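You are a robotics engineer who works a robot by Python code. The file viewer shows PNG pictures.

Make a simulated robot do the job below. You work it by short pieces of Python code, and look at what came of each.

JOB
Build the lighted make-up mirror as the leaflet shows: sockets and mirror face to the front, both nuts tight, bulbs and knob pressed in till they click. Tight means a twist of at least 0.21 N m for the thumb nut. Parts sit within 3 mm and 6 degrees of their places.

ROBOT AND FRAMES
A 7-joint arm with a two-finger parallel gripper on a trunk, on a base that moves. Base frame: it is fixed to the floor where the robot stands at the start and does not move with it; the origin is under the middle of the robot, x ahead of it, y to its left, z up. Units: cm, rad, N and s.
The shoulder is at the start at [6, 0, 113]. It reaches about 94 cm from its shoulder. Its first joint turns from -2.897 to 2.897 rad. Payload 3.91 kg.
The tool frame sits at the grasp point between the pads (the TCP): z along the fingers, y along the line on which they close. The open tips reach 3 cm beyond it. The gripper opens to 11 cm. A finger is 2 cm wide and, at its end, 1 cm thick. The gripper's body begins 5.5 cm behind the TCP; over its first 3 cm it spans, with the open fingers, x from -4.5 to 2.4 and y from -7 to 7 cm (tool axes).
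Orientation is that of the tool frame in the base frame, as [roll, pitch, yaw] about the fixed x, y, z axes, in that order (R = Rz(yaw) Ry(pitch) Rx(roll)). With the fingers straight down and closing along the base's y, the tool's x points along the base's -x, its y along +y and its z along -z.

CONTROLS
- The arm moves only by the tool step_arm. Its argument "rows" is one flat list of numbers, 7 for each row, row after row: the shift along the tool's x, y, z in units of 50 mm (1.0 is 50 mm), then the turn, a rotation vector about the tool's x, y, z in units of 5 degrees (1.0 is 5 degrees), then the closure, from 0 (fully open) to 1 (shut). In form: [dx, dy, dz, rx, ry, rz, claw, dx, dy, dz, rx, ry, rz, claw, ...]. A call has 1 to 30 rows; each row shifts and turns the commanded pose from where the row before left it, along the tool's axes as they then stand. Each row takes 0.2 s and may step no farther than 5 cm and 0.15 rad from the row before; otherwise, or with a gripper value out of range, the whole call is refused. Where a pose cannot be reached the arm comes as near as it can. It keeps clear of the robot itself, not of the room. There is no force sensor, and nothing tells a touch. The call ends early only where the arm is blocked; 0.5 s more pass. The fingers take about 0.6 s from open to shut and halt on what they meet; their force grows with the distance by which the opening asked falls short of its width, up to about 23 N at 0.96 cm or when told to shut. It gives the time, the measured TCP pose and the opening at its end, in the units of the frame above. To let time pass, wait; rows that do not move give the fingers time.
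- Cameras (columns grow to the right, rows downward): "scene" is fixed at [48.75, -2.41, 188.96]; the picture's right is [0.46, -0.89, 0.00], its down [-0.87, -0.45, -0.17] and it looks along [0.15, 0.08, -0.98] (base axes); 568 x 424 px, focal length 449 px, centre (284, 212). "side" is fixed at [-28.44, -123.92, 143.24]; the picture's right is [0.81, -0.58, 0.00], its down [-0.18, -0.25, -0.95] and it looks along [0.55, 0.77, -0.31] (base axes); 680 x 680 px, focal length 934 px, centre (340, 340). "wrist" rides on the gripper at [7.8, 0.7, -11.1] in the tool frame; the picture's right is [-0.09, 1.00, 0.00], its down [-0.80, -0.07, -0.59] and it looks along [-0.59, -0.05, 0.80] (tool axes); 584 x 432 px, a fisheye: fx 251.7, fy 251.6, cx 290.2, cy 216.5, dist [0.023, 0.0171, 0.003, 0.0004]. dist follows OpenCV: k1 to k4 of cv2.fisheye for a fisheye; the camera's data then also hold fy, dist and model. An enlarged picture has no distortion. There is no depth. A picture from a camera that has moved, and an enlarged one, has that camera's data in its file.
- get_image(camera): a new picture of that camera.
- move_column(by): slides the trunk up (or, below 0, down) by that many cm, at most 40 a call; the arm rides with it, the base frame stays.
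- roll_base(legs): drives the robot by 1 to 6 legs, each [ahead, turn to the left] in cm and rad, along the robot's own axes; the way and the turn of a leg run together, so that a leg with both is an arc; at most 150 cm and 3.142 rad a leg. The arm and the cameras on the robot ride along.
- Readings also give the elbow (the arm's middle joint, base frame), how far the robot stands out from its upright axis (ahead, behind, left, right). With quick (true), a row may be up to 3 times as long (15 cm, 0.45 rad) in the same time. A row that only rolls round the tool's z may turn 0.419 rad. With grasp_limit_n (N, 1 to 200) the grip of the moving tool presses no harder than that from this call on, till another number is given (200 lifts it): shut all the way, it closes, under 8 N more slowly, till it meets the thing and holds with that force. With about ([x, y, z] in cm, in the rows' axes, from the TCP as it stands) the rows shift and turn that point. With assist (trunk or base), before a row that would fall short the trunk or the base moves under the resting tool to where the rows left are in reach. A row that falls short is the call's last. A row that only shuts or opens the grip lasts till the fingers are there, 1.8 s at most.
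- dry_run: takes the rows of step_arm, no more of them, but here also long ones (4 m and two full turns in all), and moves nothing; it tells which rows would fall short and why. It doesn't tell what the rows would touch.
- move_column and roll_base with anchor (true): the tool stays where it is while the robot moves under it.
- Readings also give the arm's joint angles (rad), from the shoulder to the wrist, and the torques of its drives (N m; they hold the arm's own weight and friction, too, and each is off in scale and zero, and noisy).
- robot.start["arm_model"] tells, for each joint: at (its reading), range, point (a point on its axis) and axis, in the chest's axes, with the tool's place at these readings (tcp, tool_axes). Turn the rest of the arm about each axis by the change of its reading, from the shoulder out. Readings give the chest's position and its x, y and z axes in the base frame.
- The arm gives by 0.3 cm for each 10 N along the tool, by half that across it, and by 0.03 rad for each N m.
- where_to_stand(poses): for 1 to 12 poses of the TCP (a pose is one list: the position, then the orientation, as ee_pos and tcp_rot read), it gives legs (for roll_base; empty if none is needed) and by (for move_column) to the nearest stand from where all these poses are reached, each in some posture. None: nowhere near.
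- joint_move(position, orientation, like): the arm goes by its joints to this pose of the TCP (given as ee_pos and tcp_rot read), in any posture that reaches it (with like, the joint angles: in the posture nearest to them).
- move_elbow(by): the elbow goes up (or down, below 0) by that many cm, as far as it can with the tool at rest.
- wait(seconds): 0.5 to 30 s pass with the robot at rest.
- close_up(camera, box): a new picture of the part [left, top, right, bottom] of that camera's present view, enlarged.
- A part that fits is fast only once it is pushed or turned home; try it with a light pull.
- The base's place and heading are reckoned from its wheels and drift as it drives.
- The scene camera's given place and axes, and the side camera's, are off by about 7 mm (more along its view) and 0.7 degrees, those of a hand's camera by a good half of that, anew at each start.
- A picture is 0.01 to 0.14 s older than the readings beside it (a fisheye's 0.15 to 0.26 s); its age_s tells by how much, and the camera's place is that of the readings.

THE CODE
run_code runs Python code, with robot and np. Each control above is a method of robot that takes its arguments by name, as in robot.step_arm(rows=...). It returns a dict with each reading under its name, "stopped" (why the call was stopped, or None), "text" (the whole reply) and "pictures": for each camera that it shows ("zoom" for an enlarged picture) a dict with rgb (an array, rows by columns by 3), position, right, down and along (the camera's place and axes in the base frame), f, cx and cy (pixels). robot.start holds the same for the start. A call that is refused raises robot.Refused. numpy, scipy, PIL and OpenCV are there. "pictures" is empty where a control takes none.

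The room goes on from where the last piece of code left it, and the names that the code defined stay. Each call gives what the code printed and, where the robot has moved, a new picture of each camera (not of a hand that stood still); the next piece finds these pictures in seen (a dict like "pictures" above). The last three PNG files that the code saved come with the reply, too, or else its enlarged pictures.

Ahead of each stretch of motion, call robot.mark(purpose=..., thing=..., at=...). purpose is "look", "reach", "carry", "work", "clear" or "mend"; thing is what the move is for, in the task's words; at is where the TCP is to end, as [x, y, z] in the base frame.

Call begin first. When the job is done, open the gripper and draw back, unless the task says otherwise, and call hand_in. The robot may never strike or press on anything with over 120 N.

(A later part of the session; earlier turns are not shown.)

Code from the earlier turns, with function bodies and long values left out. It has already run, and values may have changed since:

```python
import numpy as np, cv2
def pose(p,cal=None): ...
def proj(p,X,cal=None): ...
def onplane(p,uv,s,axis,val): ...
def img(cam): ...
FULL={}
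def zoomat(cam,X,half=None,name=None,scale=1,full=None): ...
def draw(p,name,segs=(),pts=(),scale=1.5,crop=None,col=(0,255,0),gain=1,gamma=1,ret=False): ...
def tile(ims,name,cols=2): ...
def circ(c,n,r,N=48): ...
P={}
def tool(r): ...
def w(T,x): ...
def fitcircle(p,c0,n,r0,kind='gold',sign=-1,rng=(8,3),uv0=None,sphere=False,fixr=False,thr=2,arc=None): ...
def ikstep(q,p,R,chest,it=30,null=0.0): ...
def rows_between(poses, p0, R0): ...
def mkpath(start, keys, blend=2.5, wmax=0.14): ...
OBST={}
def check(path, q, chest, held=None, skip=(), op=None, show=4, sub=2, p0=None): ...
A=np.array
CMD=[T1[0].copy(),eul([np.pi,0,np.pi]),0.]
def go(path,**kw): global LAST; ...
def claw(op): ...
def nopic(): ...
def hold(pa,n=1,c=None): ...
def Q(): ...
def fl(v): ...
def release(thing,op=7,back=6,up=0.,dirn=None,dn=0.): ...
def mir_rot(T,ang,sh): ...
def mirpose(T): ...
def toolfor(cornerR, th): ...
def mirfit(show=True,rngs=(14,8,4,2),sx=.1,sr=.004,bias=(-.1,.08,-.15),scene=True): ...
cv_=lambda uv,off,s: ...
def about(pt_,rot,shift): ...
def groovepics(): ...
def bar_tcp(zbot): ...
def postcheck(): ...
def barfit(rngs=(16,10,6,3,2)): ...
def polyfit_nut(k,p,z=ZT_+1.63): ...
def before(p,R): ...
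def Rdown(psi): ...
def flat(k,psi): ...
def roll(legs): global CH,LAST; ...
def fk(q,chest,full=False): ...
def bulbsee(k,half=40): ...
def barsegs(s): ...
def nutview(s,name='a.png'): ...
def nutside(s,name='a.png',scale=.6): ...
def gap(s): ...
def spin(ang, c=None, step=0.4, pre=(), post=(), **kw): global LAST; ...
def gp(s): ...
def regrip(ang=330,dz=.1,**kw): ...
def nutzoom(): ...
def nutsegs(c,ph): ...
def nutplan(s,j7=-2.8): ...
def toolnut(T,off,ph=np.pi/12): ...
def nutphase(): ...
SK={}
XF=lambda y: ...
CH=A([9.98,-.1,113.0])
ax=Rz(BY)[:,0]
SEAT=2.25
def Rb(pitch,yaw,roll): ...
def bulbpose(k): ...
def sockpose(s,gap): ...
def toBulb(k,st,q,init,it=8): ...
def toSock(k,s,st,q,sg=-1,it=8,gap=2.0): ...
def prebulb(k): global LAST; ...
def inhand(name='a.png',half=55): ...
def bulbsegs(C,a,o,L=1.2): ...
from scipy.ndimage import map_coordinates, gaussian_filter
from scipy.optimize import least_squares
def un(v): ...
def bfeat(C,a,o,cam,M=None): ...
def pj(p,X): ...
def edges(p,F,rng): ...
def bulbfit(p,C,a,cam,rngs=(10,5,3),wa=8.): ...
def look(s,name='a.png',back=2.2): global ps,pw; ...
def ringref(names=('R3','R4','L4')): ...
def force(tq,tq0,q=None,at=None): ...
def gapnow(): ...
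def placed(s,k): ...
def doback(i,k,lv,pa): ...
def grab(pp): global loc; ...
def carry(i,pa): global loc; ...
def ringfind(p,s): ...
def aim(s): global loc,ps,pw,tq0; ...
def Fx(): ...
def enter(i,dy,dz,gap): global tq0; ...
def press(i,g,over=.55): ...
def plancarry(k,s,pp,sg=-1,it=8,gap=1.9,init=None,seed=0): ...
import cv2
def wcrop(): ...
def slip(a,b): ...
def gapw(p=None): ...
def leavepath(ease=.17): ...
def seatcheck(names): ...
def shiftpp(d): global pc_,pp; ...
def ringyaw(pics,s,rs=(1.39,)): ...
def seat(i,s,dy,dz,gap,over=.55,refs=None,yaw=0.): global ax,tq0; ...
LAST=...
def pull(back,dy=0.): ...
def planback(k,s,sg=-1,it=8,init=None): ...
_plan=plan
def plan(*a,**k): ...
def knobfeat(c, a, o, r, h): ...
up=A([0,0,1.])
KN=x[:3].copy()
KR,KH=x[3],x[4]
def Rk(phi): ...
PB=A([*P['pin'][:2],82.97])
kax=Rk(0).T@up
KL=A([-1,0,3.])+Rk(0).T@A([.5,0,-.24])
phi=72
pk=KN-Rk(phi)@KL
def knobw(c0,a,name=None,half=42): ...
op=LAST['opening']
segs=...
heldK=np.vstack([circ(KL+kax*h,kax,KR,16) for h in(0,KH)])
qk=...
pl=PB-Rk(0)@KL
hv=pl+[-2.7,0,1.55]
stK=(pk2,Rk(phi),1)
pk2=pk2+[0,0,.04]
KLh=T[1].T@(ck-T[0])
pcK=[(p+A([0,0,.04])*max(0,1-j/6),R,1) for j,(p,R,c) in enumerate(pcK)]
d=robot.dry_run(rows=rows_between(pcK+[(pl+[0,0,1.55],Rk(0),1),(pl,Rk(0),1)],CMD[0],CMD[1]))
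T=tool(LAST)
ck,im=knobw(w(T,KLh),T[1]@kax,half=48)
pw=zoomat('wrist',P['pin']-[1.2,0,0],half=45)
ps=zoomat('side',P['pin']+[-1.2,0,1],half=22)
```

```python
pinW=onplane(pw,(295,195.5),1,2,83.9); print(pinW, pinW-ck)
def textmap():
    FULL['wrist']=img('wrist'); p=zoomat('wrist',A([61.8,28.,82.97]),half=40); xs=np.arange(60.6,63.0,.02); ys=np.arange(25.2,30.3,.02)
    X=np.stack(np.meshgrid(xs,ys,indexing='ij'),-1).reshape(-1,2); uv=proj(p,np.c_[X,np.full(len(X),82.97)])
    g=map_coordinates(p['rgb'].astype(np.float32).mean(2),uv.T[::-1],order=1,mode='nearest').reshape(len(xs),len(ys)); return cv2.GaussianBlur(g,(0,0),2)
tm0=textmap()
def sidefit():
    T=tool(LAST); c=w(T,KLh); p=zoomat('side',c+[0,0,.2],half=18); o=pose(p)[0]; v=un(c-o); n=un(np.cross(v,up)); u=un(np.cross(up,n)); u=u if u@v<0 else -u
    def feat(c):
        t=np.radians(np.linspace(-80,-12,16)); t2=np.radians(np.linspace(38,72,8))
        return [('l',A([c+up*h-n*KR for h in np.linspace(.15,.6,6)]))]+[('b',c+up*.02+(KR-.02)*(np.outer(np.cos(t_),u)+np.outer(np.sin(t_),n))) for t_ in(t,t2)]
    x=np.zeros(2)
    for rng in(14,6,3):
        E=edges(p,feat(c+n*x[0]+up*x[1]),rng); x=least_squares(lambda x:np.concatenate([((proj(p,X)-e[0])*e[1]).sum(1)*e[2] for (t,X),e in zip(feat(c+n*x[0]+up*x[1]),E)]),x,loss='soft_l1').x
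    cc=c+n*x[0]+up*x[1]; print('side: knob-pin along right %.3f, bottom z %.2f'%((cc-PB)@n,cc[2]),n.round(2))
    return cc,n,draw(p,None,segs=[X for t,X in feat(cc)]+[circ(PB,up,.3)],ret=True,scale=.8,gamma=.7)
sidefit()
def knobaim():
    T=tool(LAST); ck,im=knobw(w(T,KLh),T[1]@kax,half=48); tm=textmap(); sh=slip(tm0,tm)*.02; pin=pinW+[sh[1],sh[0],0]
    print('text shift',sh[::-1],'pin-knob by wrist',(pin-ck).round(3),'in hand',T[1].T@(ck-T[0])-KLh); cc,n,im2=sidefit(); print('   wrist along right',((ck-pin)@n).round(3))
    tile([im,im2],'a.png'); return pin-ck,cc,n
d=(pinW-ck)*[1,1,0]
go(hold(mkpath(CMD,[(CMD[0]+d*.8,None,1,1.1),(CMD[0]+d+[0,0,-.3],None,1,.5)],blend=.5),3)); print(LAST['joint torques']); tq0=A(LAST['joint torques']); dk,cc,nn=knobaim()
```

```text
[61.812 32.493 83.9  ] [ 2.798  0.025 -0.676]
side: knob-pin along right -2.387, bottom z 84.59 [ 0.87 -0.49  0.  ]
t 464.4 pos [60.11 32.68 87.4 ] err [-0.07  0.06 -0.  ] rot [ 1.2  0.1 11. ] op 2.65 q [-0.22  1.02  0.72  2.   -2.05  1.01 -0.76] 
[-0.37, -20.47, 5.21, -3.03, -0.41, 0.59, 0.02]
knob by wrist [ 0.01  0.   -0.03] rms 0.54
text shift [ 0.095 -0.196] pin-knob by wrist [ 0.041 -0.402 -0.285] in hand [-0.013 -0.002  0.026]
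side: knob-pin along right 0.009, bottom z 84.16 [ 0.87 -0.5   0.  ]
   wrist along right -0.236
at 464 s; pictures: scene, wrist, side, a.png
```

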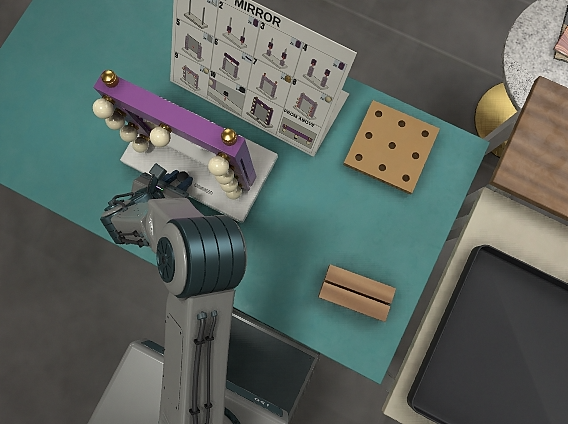

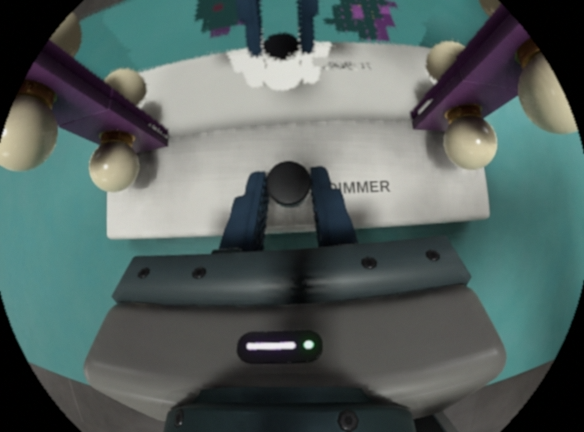

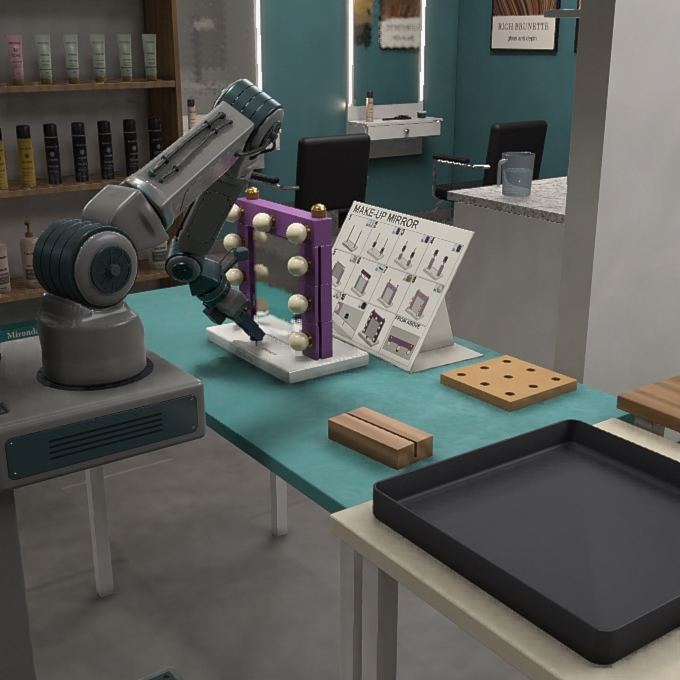

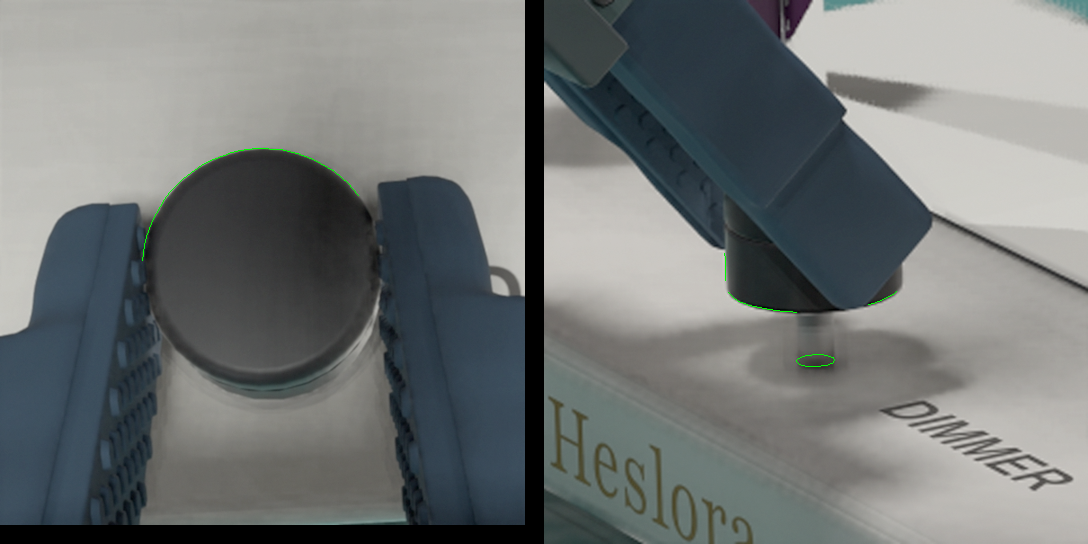

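```python
tm=textmap()
from PIL import Image
Image.fromarray(np.clip(np.vstack([tm0,tm]),0,255).astype(np.uint8)).resize((765,720)).save('a.png')
for n_ in (120,150):
    def nz(a): a=a[:,:n_]; return (a/cv2.GaussianBlur(a,(0,0),25)).astype(np.float32)
    r_=cv2.matchTemplate(nz(tm),nz(tm0)[20:-20,20:-20],cv2.TM_CCOEFF_NORMED); j=np.unravel_index(r_.argmax(),r_.shape); sh=(A(j)-20)*.02
    print(n_,'shift',sh,r_.max().round(3),'pin-knob',(pinW+[*sh,0]-w(tool(LAST),KLh)).round(3))
```

```text
120 shift [0.1  0.22] 0.994 pin-knob [ 0.053  0.015 -0.313]
150 shift [0.1  0.22] 0.994 pin-knob [ 0.053  0.015 -0.313]
at 464 s; pictures: a.png
```

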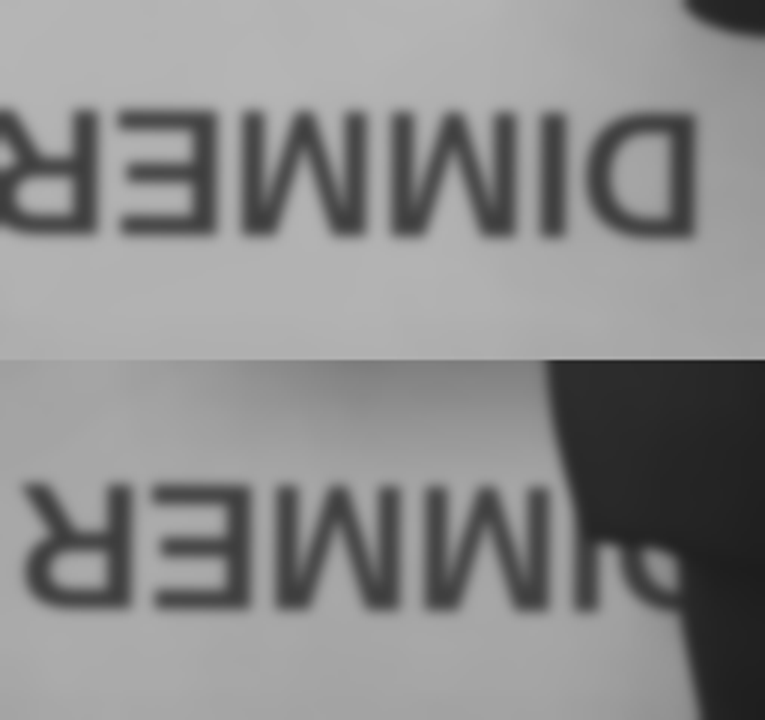

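```python
def Fk(): return force(LAST['joint torques'],tq0,at=KLh)[0]
p0=CMD[0]+[.025,.01,0]
go(hold(mkpath(CMD,[(p0+[0,0,-.75],None,1,.25)],blend=.2),2)); print(LAST['joint torques'],Fk())
T=tool(LAST); ck,im=knobw(w(T,KLh),T[1]@kax,half=48); print('in hand',T[1].T@(ck-T[0])-KLh); cc,n,im2=sidefit(); tile([im,im2],'a.png')
```

```text
t 466.0 pos [60.03 32.63 86.78] err [-0.18  0.    0.13] rot [-1.2  1.1  8. ] op 2.65 q [-0.23  1.04  0.71  1.99 -2.06  1.01 -0.75] 
[-0.81, -20.29, 5.16, -4.27, -0.88, 0.47, 0.02] [ 2.8  2.3 -1.9]
knob by wrist [ 0.01  0.   -0.04] rms 0.55
in hand [-0.018 -0.002  0.036]
side: knob-pin along right 0.018, bottom z 83.51 [ 0.87 -0.5   0.  ]
at 466 s; pictures: scene, wrist, side, a.png
```

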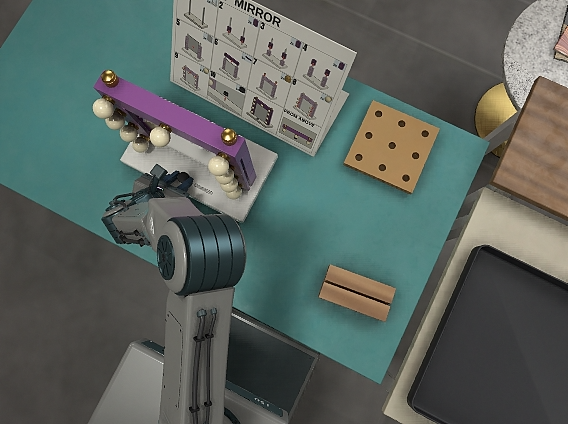

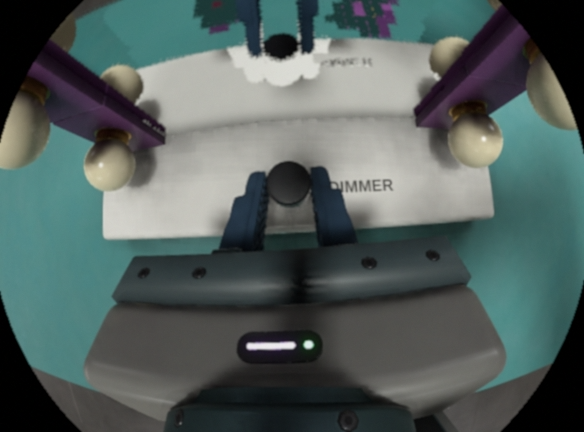

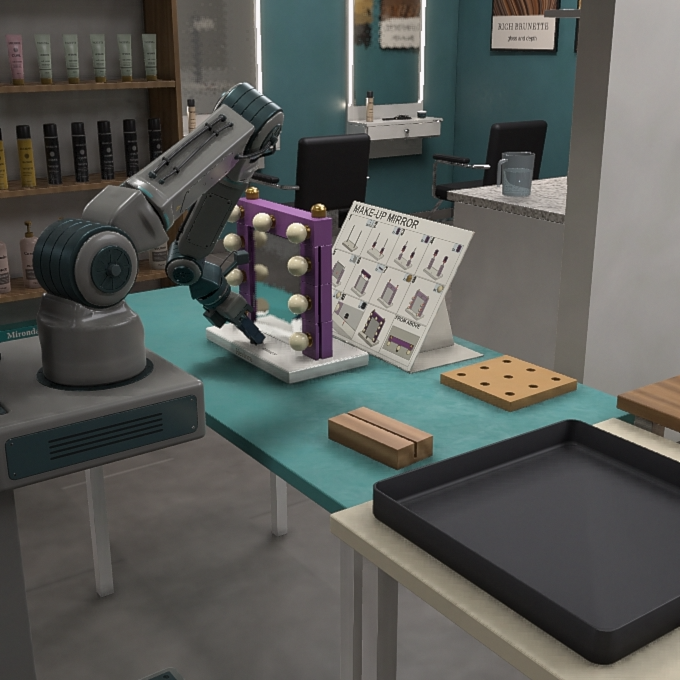

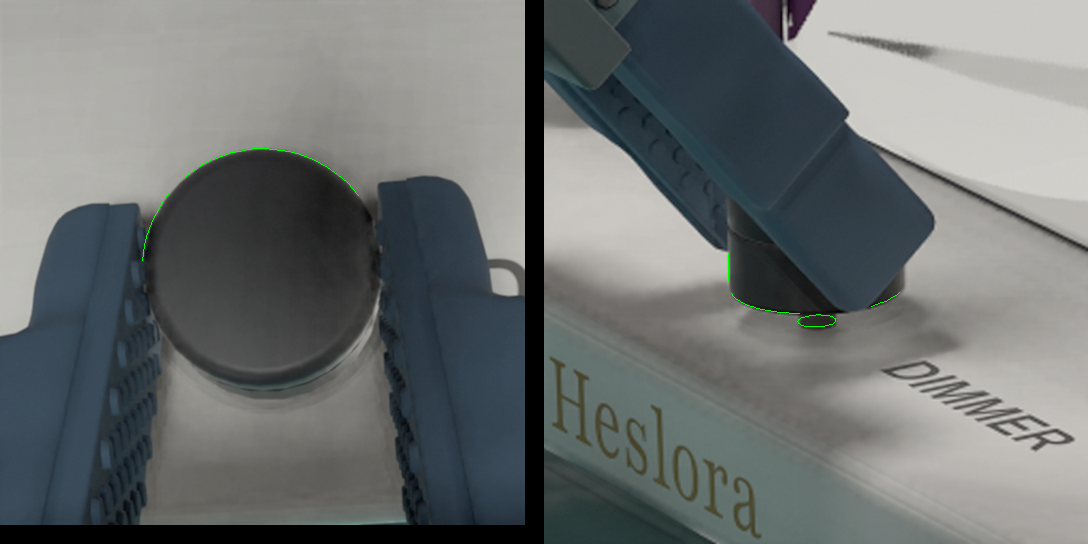

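```python
z1=CMD[0][2]; b1=cc[2]; tq0=(tq0+A(LAST['joint torques']))/2
robot.mark(purpose='work',thing='knob',at=fl(CMD[0]-[0,0,.6]))
go(hold(mkpath(CMD,[(CMD[0]+[0,0,-1.0],None,1,.3)],blend=.2),2)); print(LAST['joint torques'],Fk())
T=tool(LAST); ck,im=knobw(w(T,KLh),T[1]@kax,half=48); print('in hand',T[1].T@(ck-T[0])-KLh); cc,n,im2=sidefit(); tile([im,im2],'a.png')
```

```text
t 467.2 pos [60.06 32.59 86.22] err [-0.15 -0.04  0.57] rot [ 0.5 -6.9  9.4] op 2.65 q [-0.24  1.05  0.7   1.99 -2.08  1.02 -0.73] 
[-0.13, -16.85, 3.67, -2.87, -0.48, -0.39, 0.03] [ 2.7  1.5 -8.9]
knob by wrist [ 0.01  0.   -0.03] rms 0.6
in hand [-0.018 -0.001  0.029]
side: knob-pin along right -0.004, bottom z 82.92 [ 0.87 -0.5   0.  ]
at 467 s; pictures: scene, wrist, side, a.png
```

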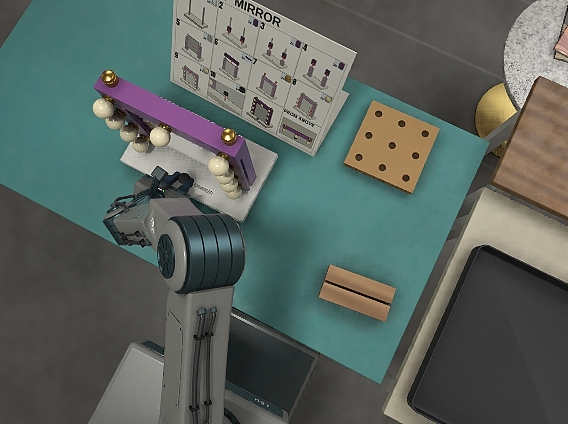

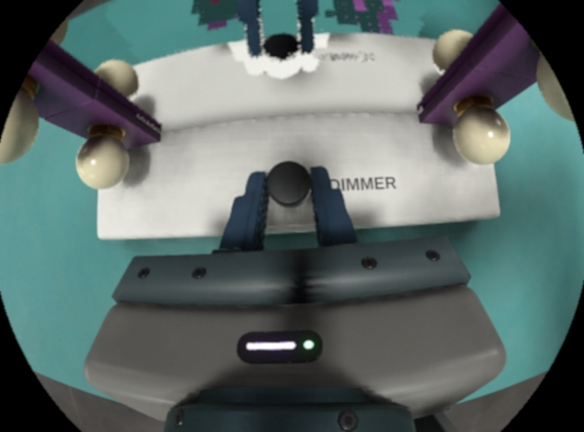

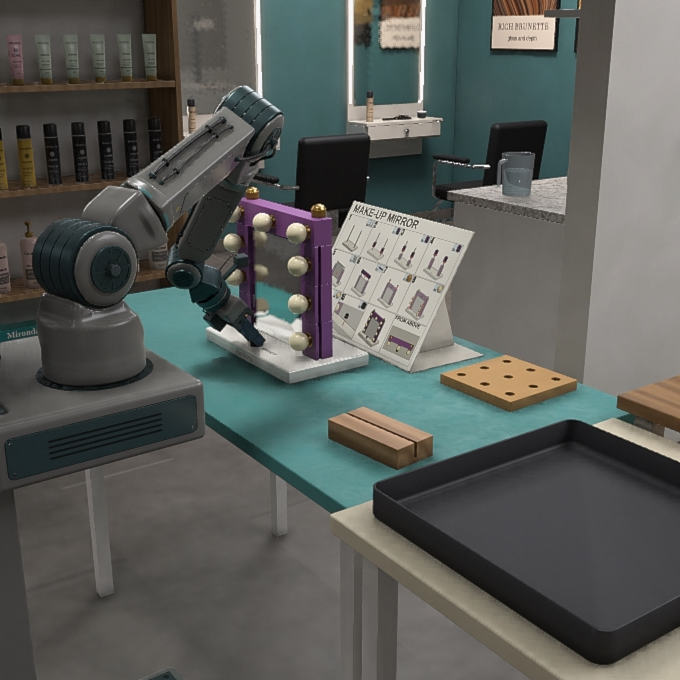

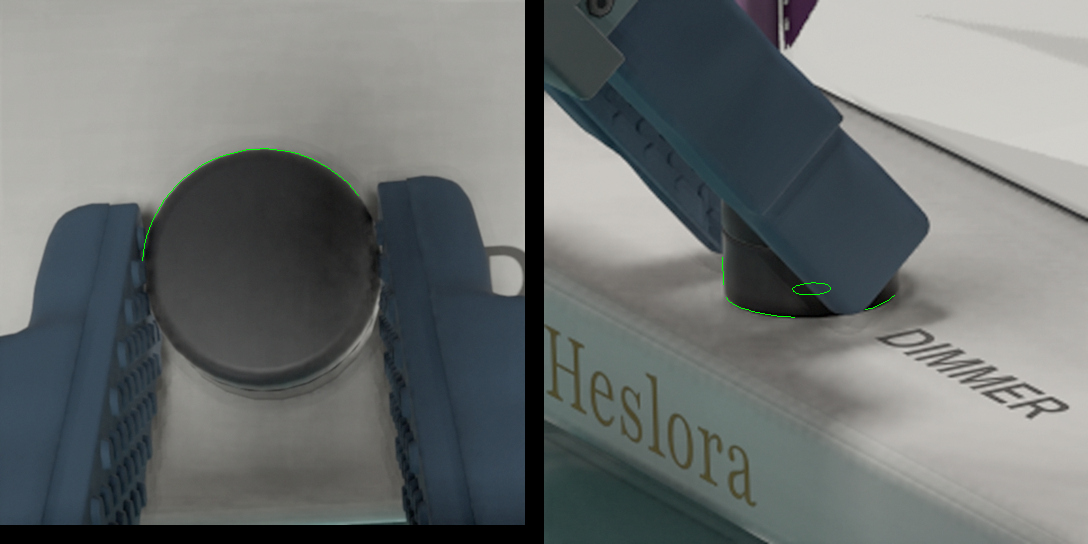

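```python
zn=z1-(b1-cc[2]); print('neutral',zn,CMD[0][2])
go(hold([(CMD[0]+[0,0,-.14],CMD[1],1)],1)); print(Fk())
p=CMD[0].copy(); p[2]=zn+.17
go(hold(mkpath(CMD,[(p,None,1,.4)],blend=.2),4)); print(LAST['joint torques'],force(LAST['joint torques'],tq0,at=KLh))
T=tool(LAST); ck,im=knobw(w(T,KLh),T[1]@kax,half=48); print('in hand',T[1].T@(ck-T[0])-KLh); cc,n,im2=sidefit(); tile([im,im2],'a.png')
```

```text
neutral 86.06286073102413 85.65092093904346
t 467.7 pos [60.05 32.59 86.22] err [-0.16 -0.04  0.71] rot [  2.8 -10.9  11.3] op 2.65 q [-0.24  1.05  0.7   1.99 -2.09  1.02 -0.73] 
[  2.2   0.2 -12.6]
t 469.0 pos [60.07 32.59 86.24] err [-0.14 -0.04  0.01] rot [0.4 1.1 9.4] op 2.65 q [-0.24  1.05  0.7   1.99 -2.07  1.01 -0.74] 
[-0.01, -22.12, 5.81, -4.96, -1.15, 0.87, 0.01] (array([1.8, 0.8, 2.3]), array([ 0.35,  0.04,  0.25,  0.04, -0.  , -0.04, -0.02]))
knob by wrist [ 0.    0.   -0.03] rms 0.63
in hand [-0.02  -0.002  0.027]
side: knob-pin along right -0.001, bottom z 82.92 [ 0.87 -0.5   0.  ]
at 469 s; pictures: scene, wrist, side, a.png
```

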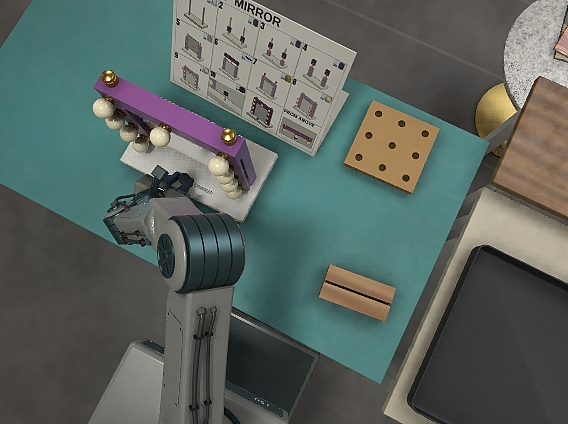

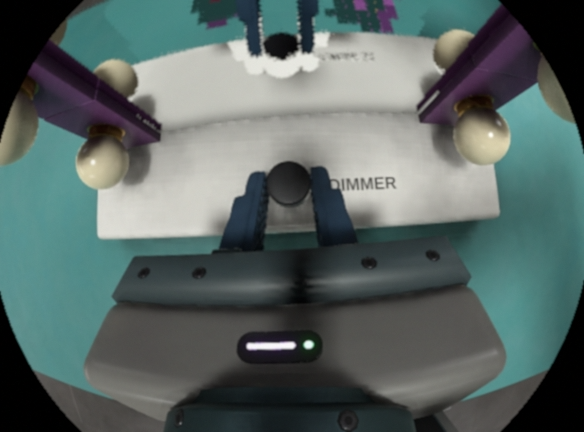

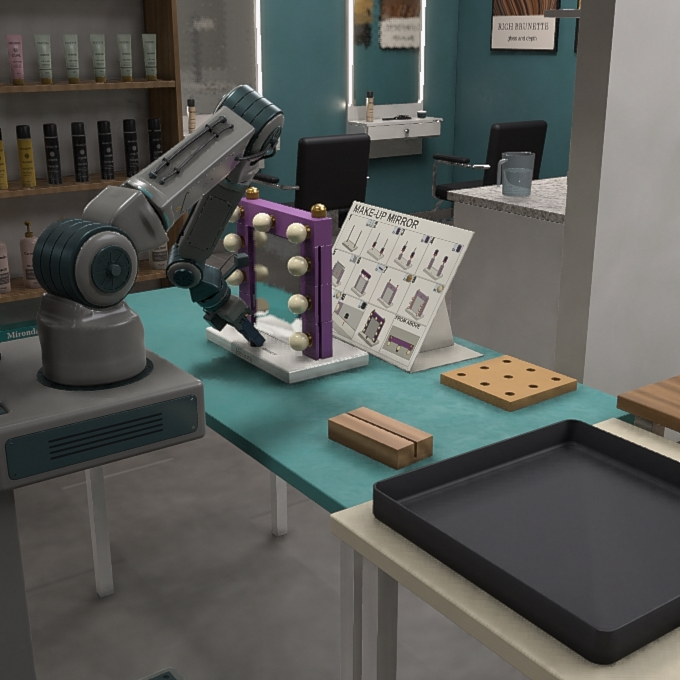

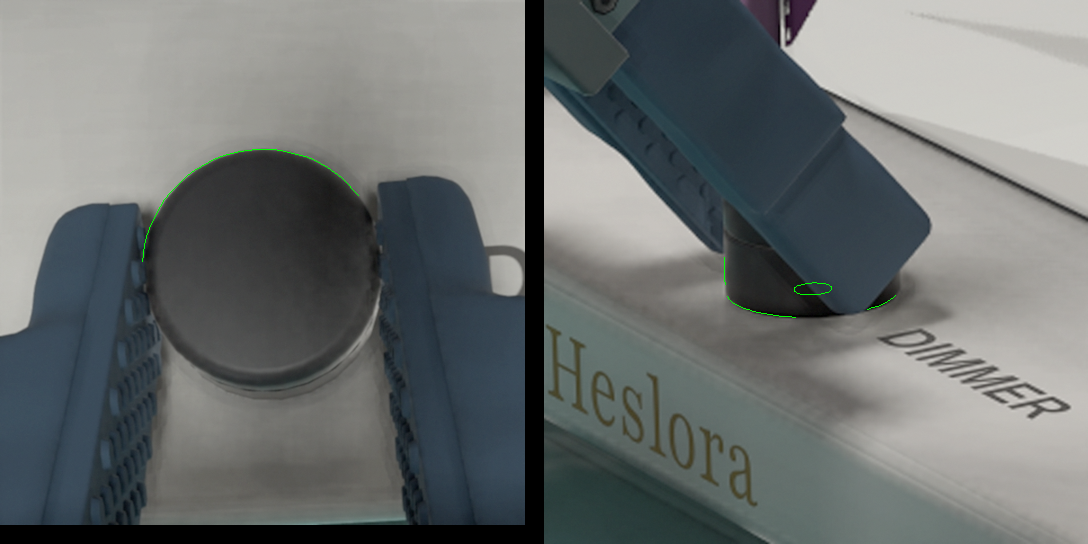

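```python
go(hold([(CMD[0]+[-.04,-.01,.085],CMD[1],1)],4)); print(LAST['joint torques'],force(LAST['joint torques'],tq0,at=KLh))
T=tool(LAST); ck,im=knobw(w(T,KLh),T[1]@kax,half=48); print('in hand',T[1].T@(ck-T[0])-KLh); cc,n,im2=sidefit(); tile([im,im2],'a.png')
```

```text
t 470.1 pos [60.08 32.59 86.24] err [-0.09 -0.03 -0.08] rot [ 0.4  4.1 10.4] op 2.65 q [-0.23  1.04  0.7   1.99 -2.07  1.01 -0.74] 
[-0.33, -24.3, 6.4, -5.49, -1.2, 1.45, -0.04] (array([ 0.3, -0.4,  7.5]), array([-0.02,  0.07,  0.13, -0.29,  0.06, -0.01, -0.06]))
knob by wrist [ 0.01  0.   -0.06] rms 0.68
in hand [-0.03  -0.003  0.049]
side: knob-pin along right -0.000, bottom z 82.92 [ 0.87 -0.5   0.  ]
at 470 s; pictures: scene, wrist, side, a.png
```

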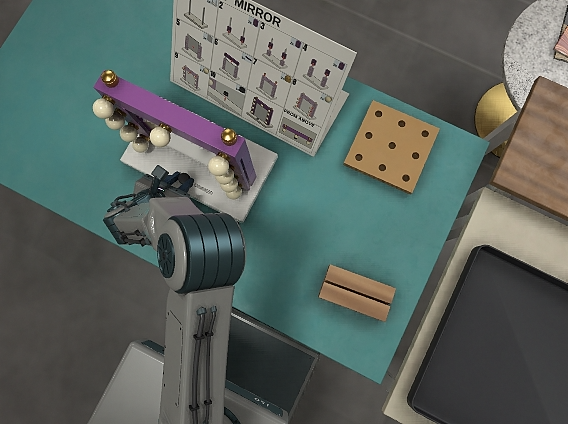

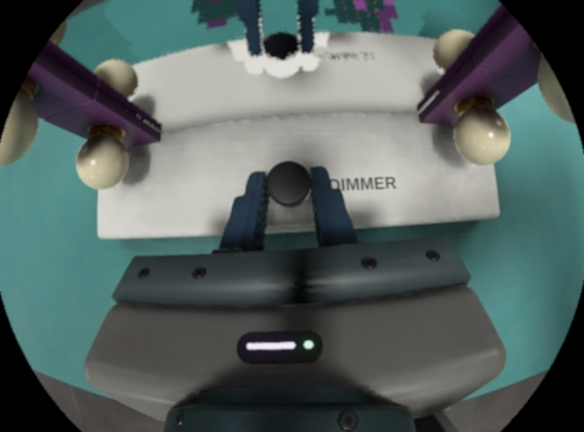

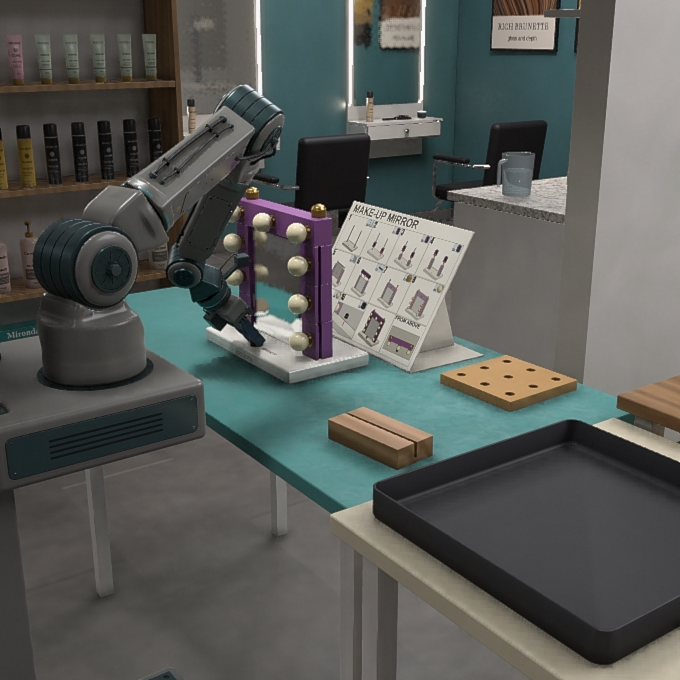

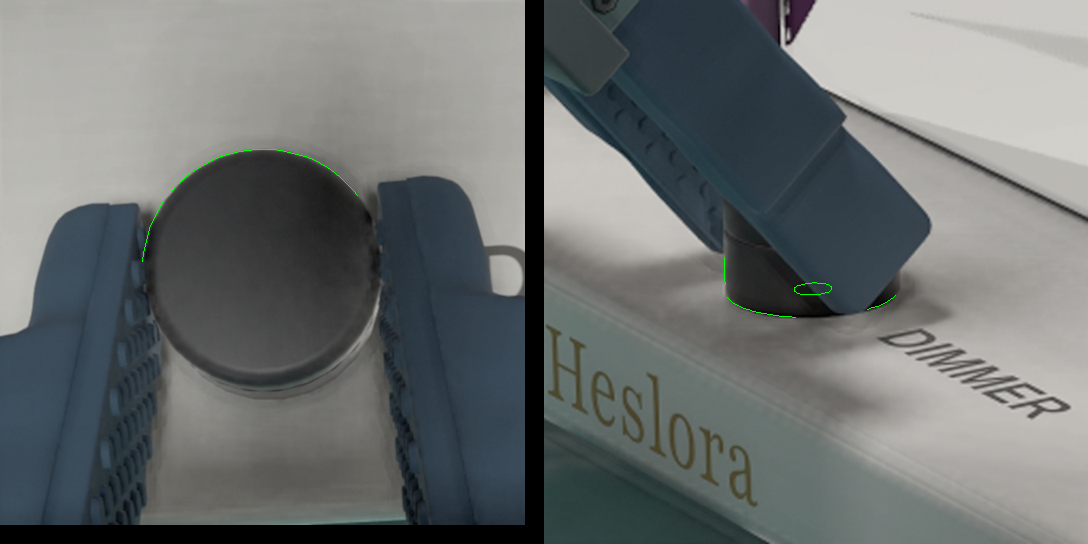

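```python
go(hold([(CMD[0]+[0,0,-.09],CMD[1],1)],1)); F=Fk(); cc,n,im2=sidefit(); print(F)
assert cc[2]<82.96 and F[2]>1.
p=CMD[0].copy(); p[2]=zn+.06
lv=[(p,CMD[1].copy(),1),(p,CMD[1].copy(),claw(5.5))]
endp=A([49,30,93.]); lv+=mkpath(lv[-1],[(p+[-3.5,0,2.5],None,claw(6.5),2.5),(endp,None,0,3.5)],blend=1.5)
OBST['knobin']=(PB+[0,0,.93],np.eye(3),A([1.3,1.35,.93]))
check(lv[2:],Q(),CH,p0=lv[1][:2],show=6)
d=robot.dry_run(rows=rows_between(lv,CMD[0],CMD[1])); print(d['text'][:300]); assert 'every row' in d['text']
robot.mark(purpose='clear',thing='knob',at=fl(endp)); go(lv); nopic()
```

```text
t 470.6 pos [60.08 32.59 86.24] err [-0.09 -0.03  0.01] rot [ 0.4  4.1 10.4] op 2.65 q [-0.23  1.04  0.7   1.99 -2.07  1.01 -0.74] 
side: knob-pin along right -0.001, bottom z 82.92 [ 0.87 -0.5   0.  ]
[0.7 0.1 7.4]
  rows 6 ikerr 0.0001 q [-0.25  0.83  0.84  2.32 -1.93  1.13 -0.57] margin 0.25 j 4 maxstep 0.09
    [(0.49, 'finger', 'base', 0), (1.47, 'finger', 'knobin', 0), (2.52, 'finger', 'pin', 0), (3.49, 'finger', 'table', 0), (3.99, 'cam', 'inM4', 0), (4.52, 'finger', 'mirror', 0)]
every row is in reach
t 472.8 pos [48.87 29.73 92.94] err [-0.13 -0.27 -0.06] rot [ 6.6 -2.9  8.5] op 10.97 q [-0.24  0.84  0.85  2.33 -1.96  1.13 -0.56]
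at 473 s; pictures: scene, wrist, side, z.png
```

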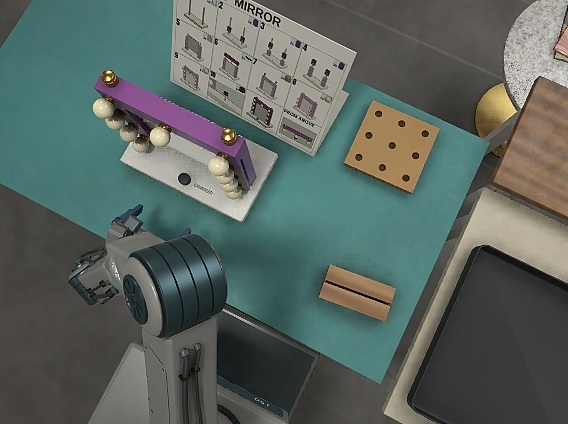

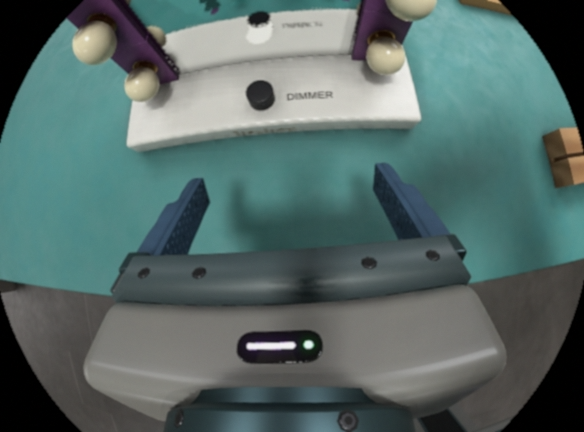

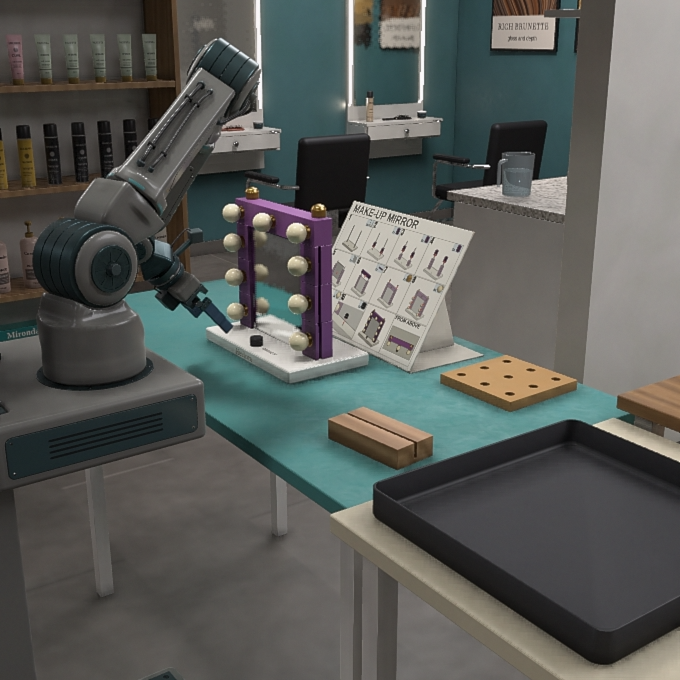

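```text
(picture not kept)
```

```python
def knobside(c):
    p=zoomat('side',c+[0,0,.2],half=18); o=pose(p)[0]; v=un(c-o); n=un(np.cross(v,up)); u=un(np.cross(up,n)); u=u if u@v<0 else -u
    def feat(c):
        t=np.radians(np.linspace(-80,-12,16)); t2=np.radians(np.linspace(38,72,8))
        return [('l',A([c+up*h-n*KR for h in np.linspace(.15,.6,6)]))]+[('b',c+up*.02+(KR-.02)*(np.outer(np.cos(t_),u)+np.outer(np.sin(t_),n))) for t_ in(t,t2)]
    x=np.zeros(2)
    for rng in(14,6,3):
        E=edges(p,feat(c+n*x[0]+up*x[1]),rng); x=least_squares(lambda x:np.concatenate([((proj(p,X)-e[0])*e[1]).sum(1)*e[2] for (t,X),e in zip(feat(c+n*x[0]+up*x[1]),E)]),x,loss='soft_l1').x
    c2=c+n*x[0]+up*x[1]; print('knob-pin along right %.3f, bottom z %.3f'%((c2-PB)@n,c2[2])); return p,c2
print('before release',cc.round(3)); c0=w((A([60.08,32.59,86.24]),Rk(0)),KLh); pK,c2=knobside(c0); print(c2.round(3))
for s in SK:
    c=SK[s]-ax*SEAT; p=zoomat('side',c,half=18); f=fitcircle(p,c,None,1.9,kind='rgb',sign=0,sphere=True,rng=(14,6,3),thr=1.0)
    o=pose(p)[0]; v=un(c-o); n=un(np.cross(v,up)); print(s,'off right %.2f up %.2f r %.2f n %d'%((f['c']-c)@n,(f['c']-c)[2],f['r'],f['n']))
pa_=zoomat('side',A([66,32.6,96]),half=105); pb_=zoomat('scene',A([66,32.6,100]),half=100)
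tile([draw(pa_,None,ret=True,scale=1,gamma=.8),draw(pb_,None,ret=True,scale=1.2,gamma=.8)],'a.png'); draw(pK,'b.png',scale=.8,gamma=.6)
```

```text
before release [61.768 32.632 82.924]
knob-pin along right -0.008, bottom z 82.923
[61.758 32.626 82.923]
R1 off right 0.05 up -0.04 r 1.87 n 72
R2 off right -0.02 up -0.00 r 1.89 n 72
R3 off right 0.05 up 0.01 r 1.89 n 72
R4 off right -0.01 up 0.02 r 1.89 n 72
L1 off right 0.00 up -0.04 r 1.89 n 72
L2 off right -0.04 up 0.01 r 1.89 n 72
L3 off right -0.09 up 0.07 r 1.89 n 72
L4 off right -0.01 up 0.02 r 1.89 n 72
M4 off right -0.01 up 0.02 r 1.89 n 72
at 473 s; pictures: a.png, b.png
```

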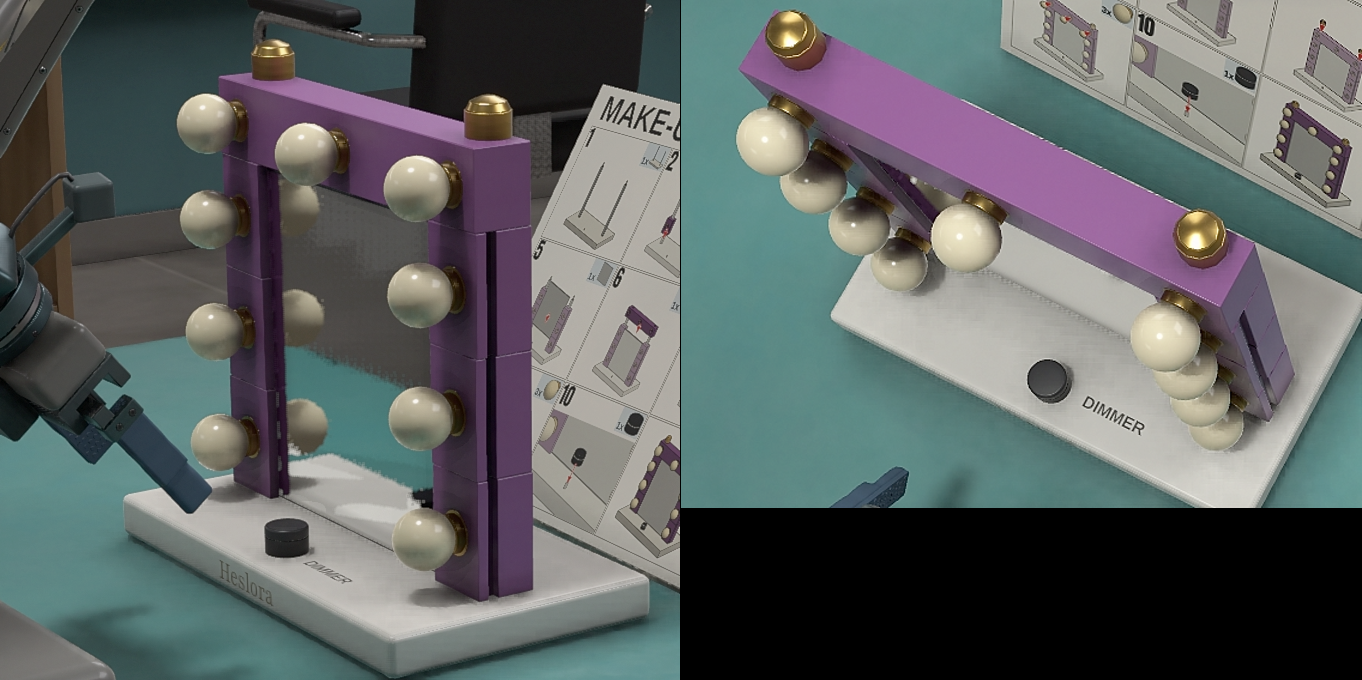

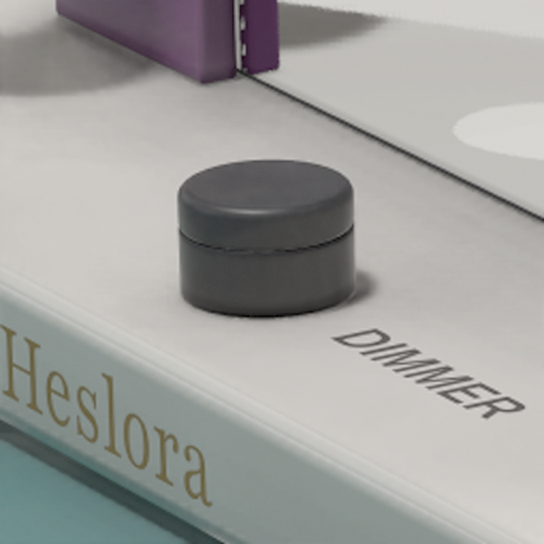

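```python
a0=robot.start['pictures']['scene']['rgb']; a1=img('scene')['rgb']; b0=robot.start['pictures']['side']['rgb']; b1=img('side')['rgb']
Image.fromarray(np.hstack([a0,a1]).astype(np.uint8)).save('a.png'); Image.fromarray(np.hstack([b0[100:600,100:],b1[100:600,100:]]).astype(np.uint8)).save('b.png')
```

```text
at 473 s; pictures: a.png, b.png
```

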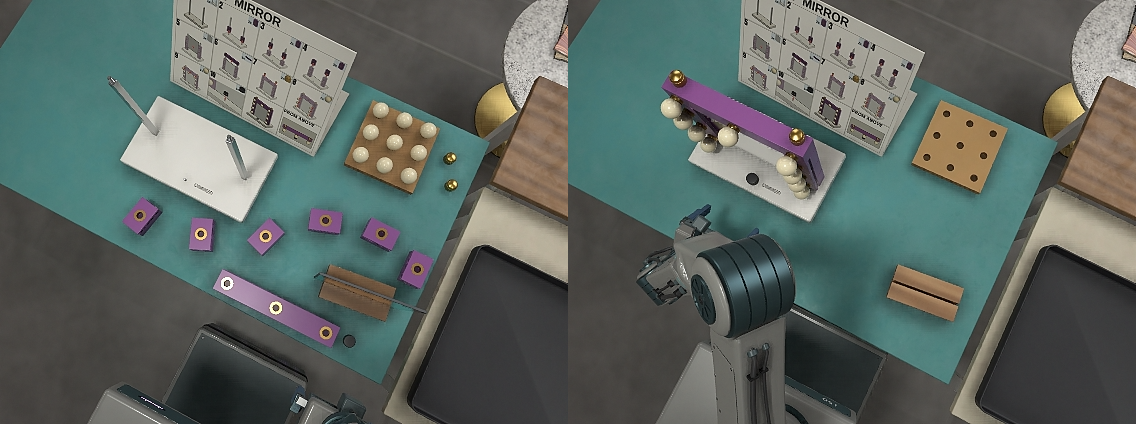

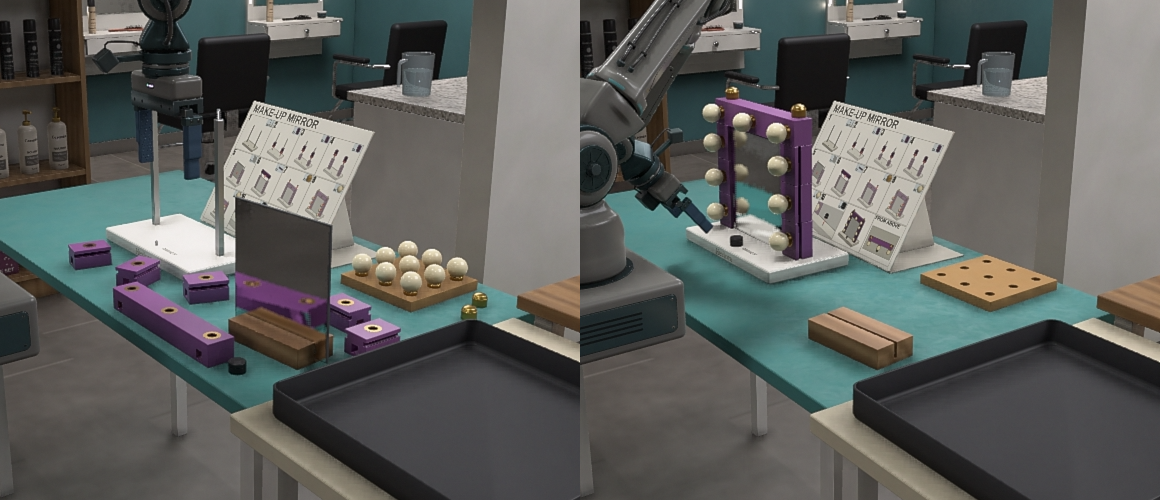

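Request:
hand_in()

```text
Handed in.
```

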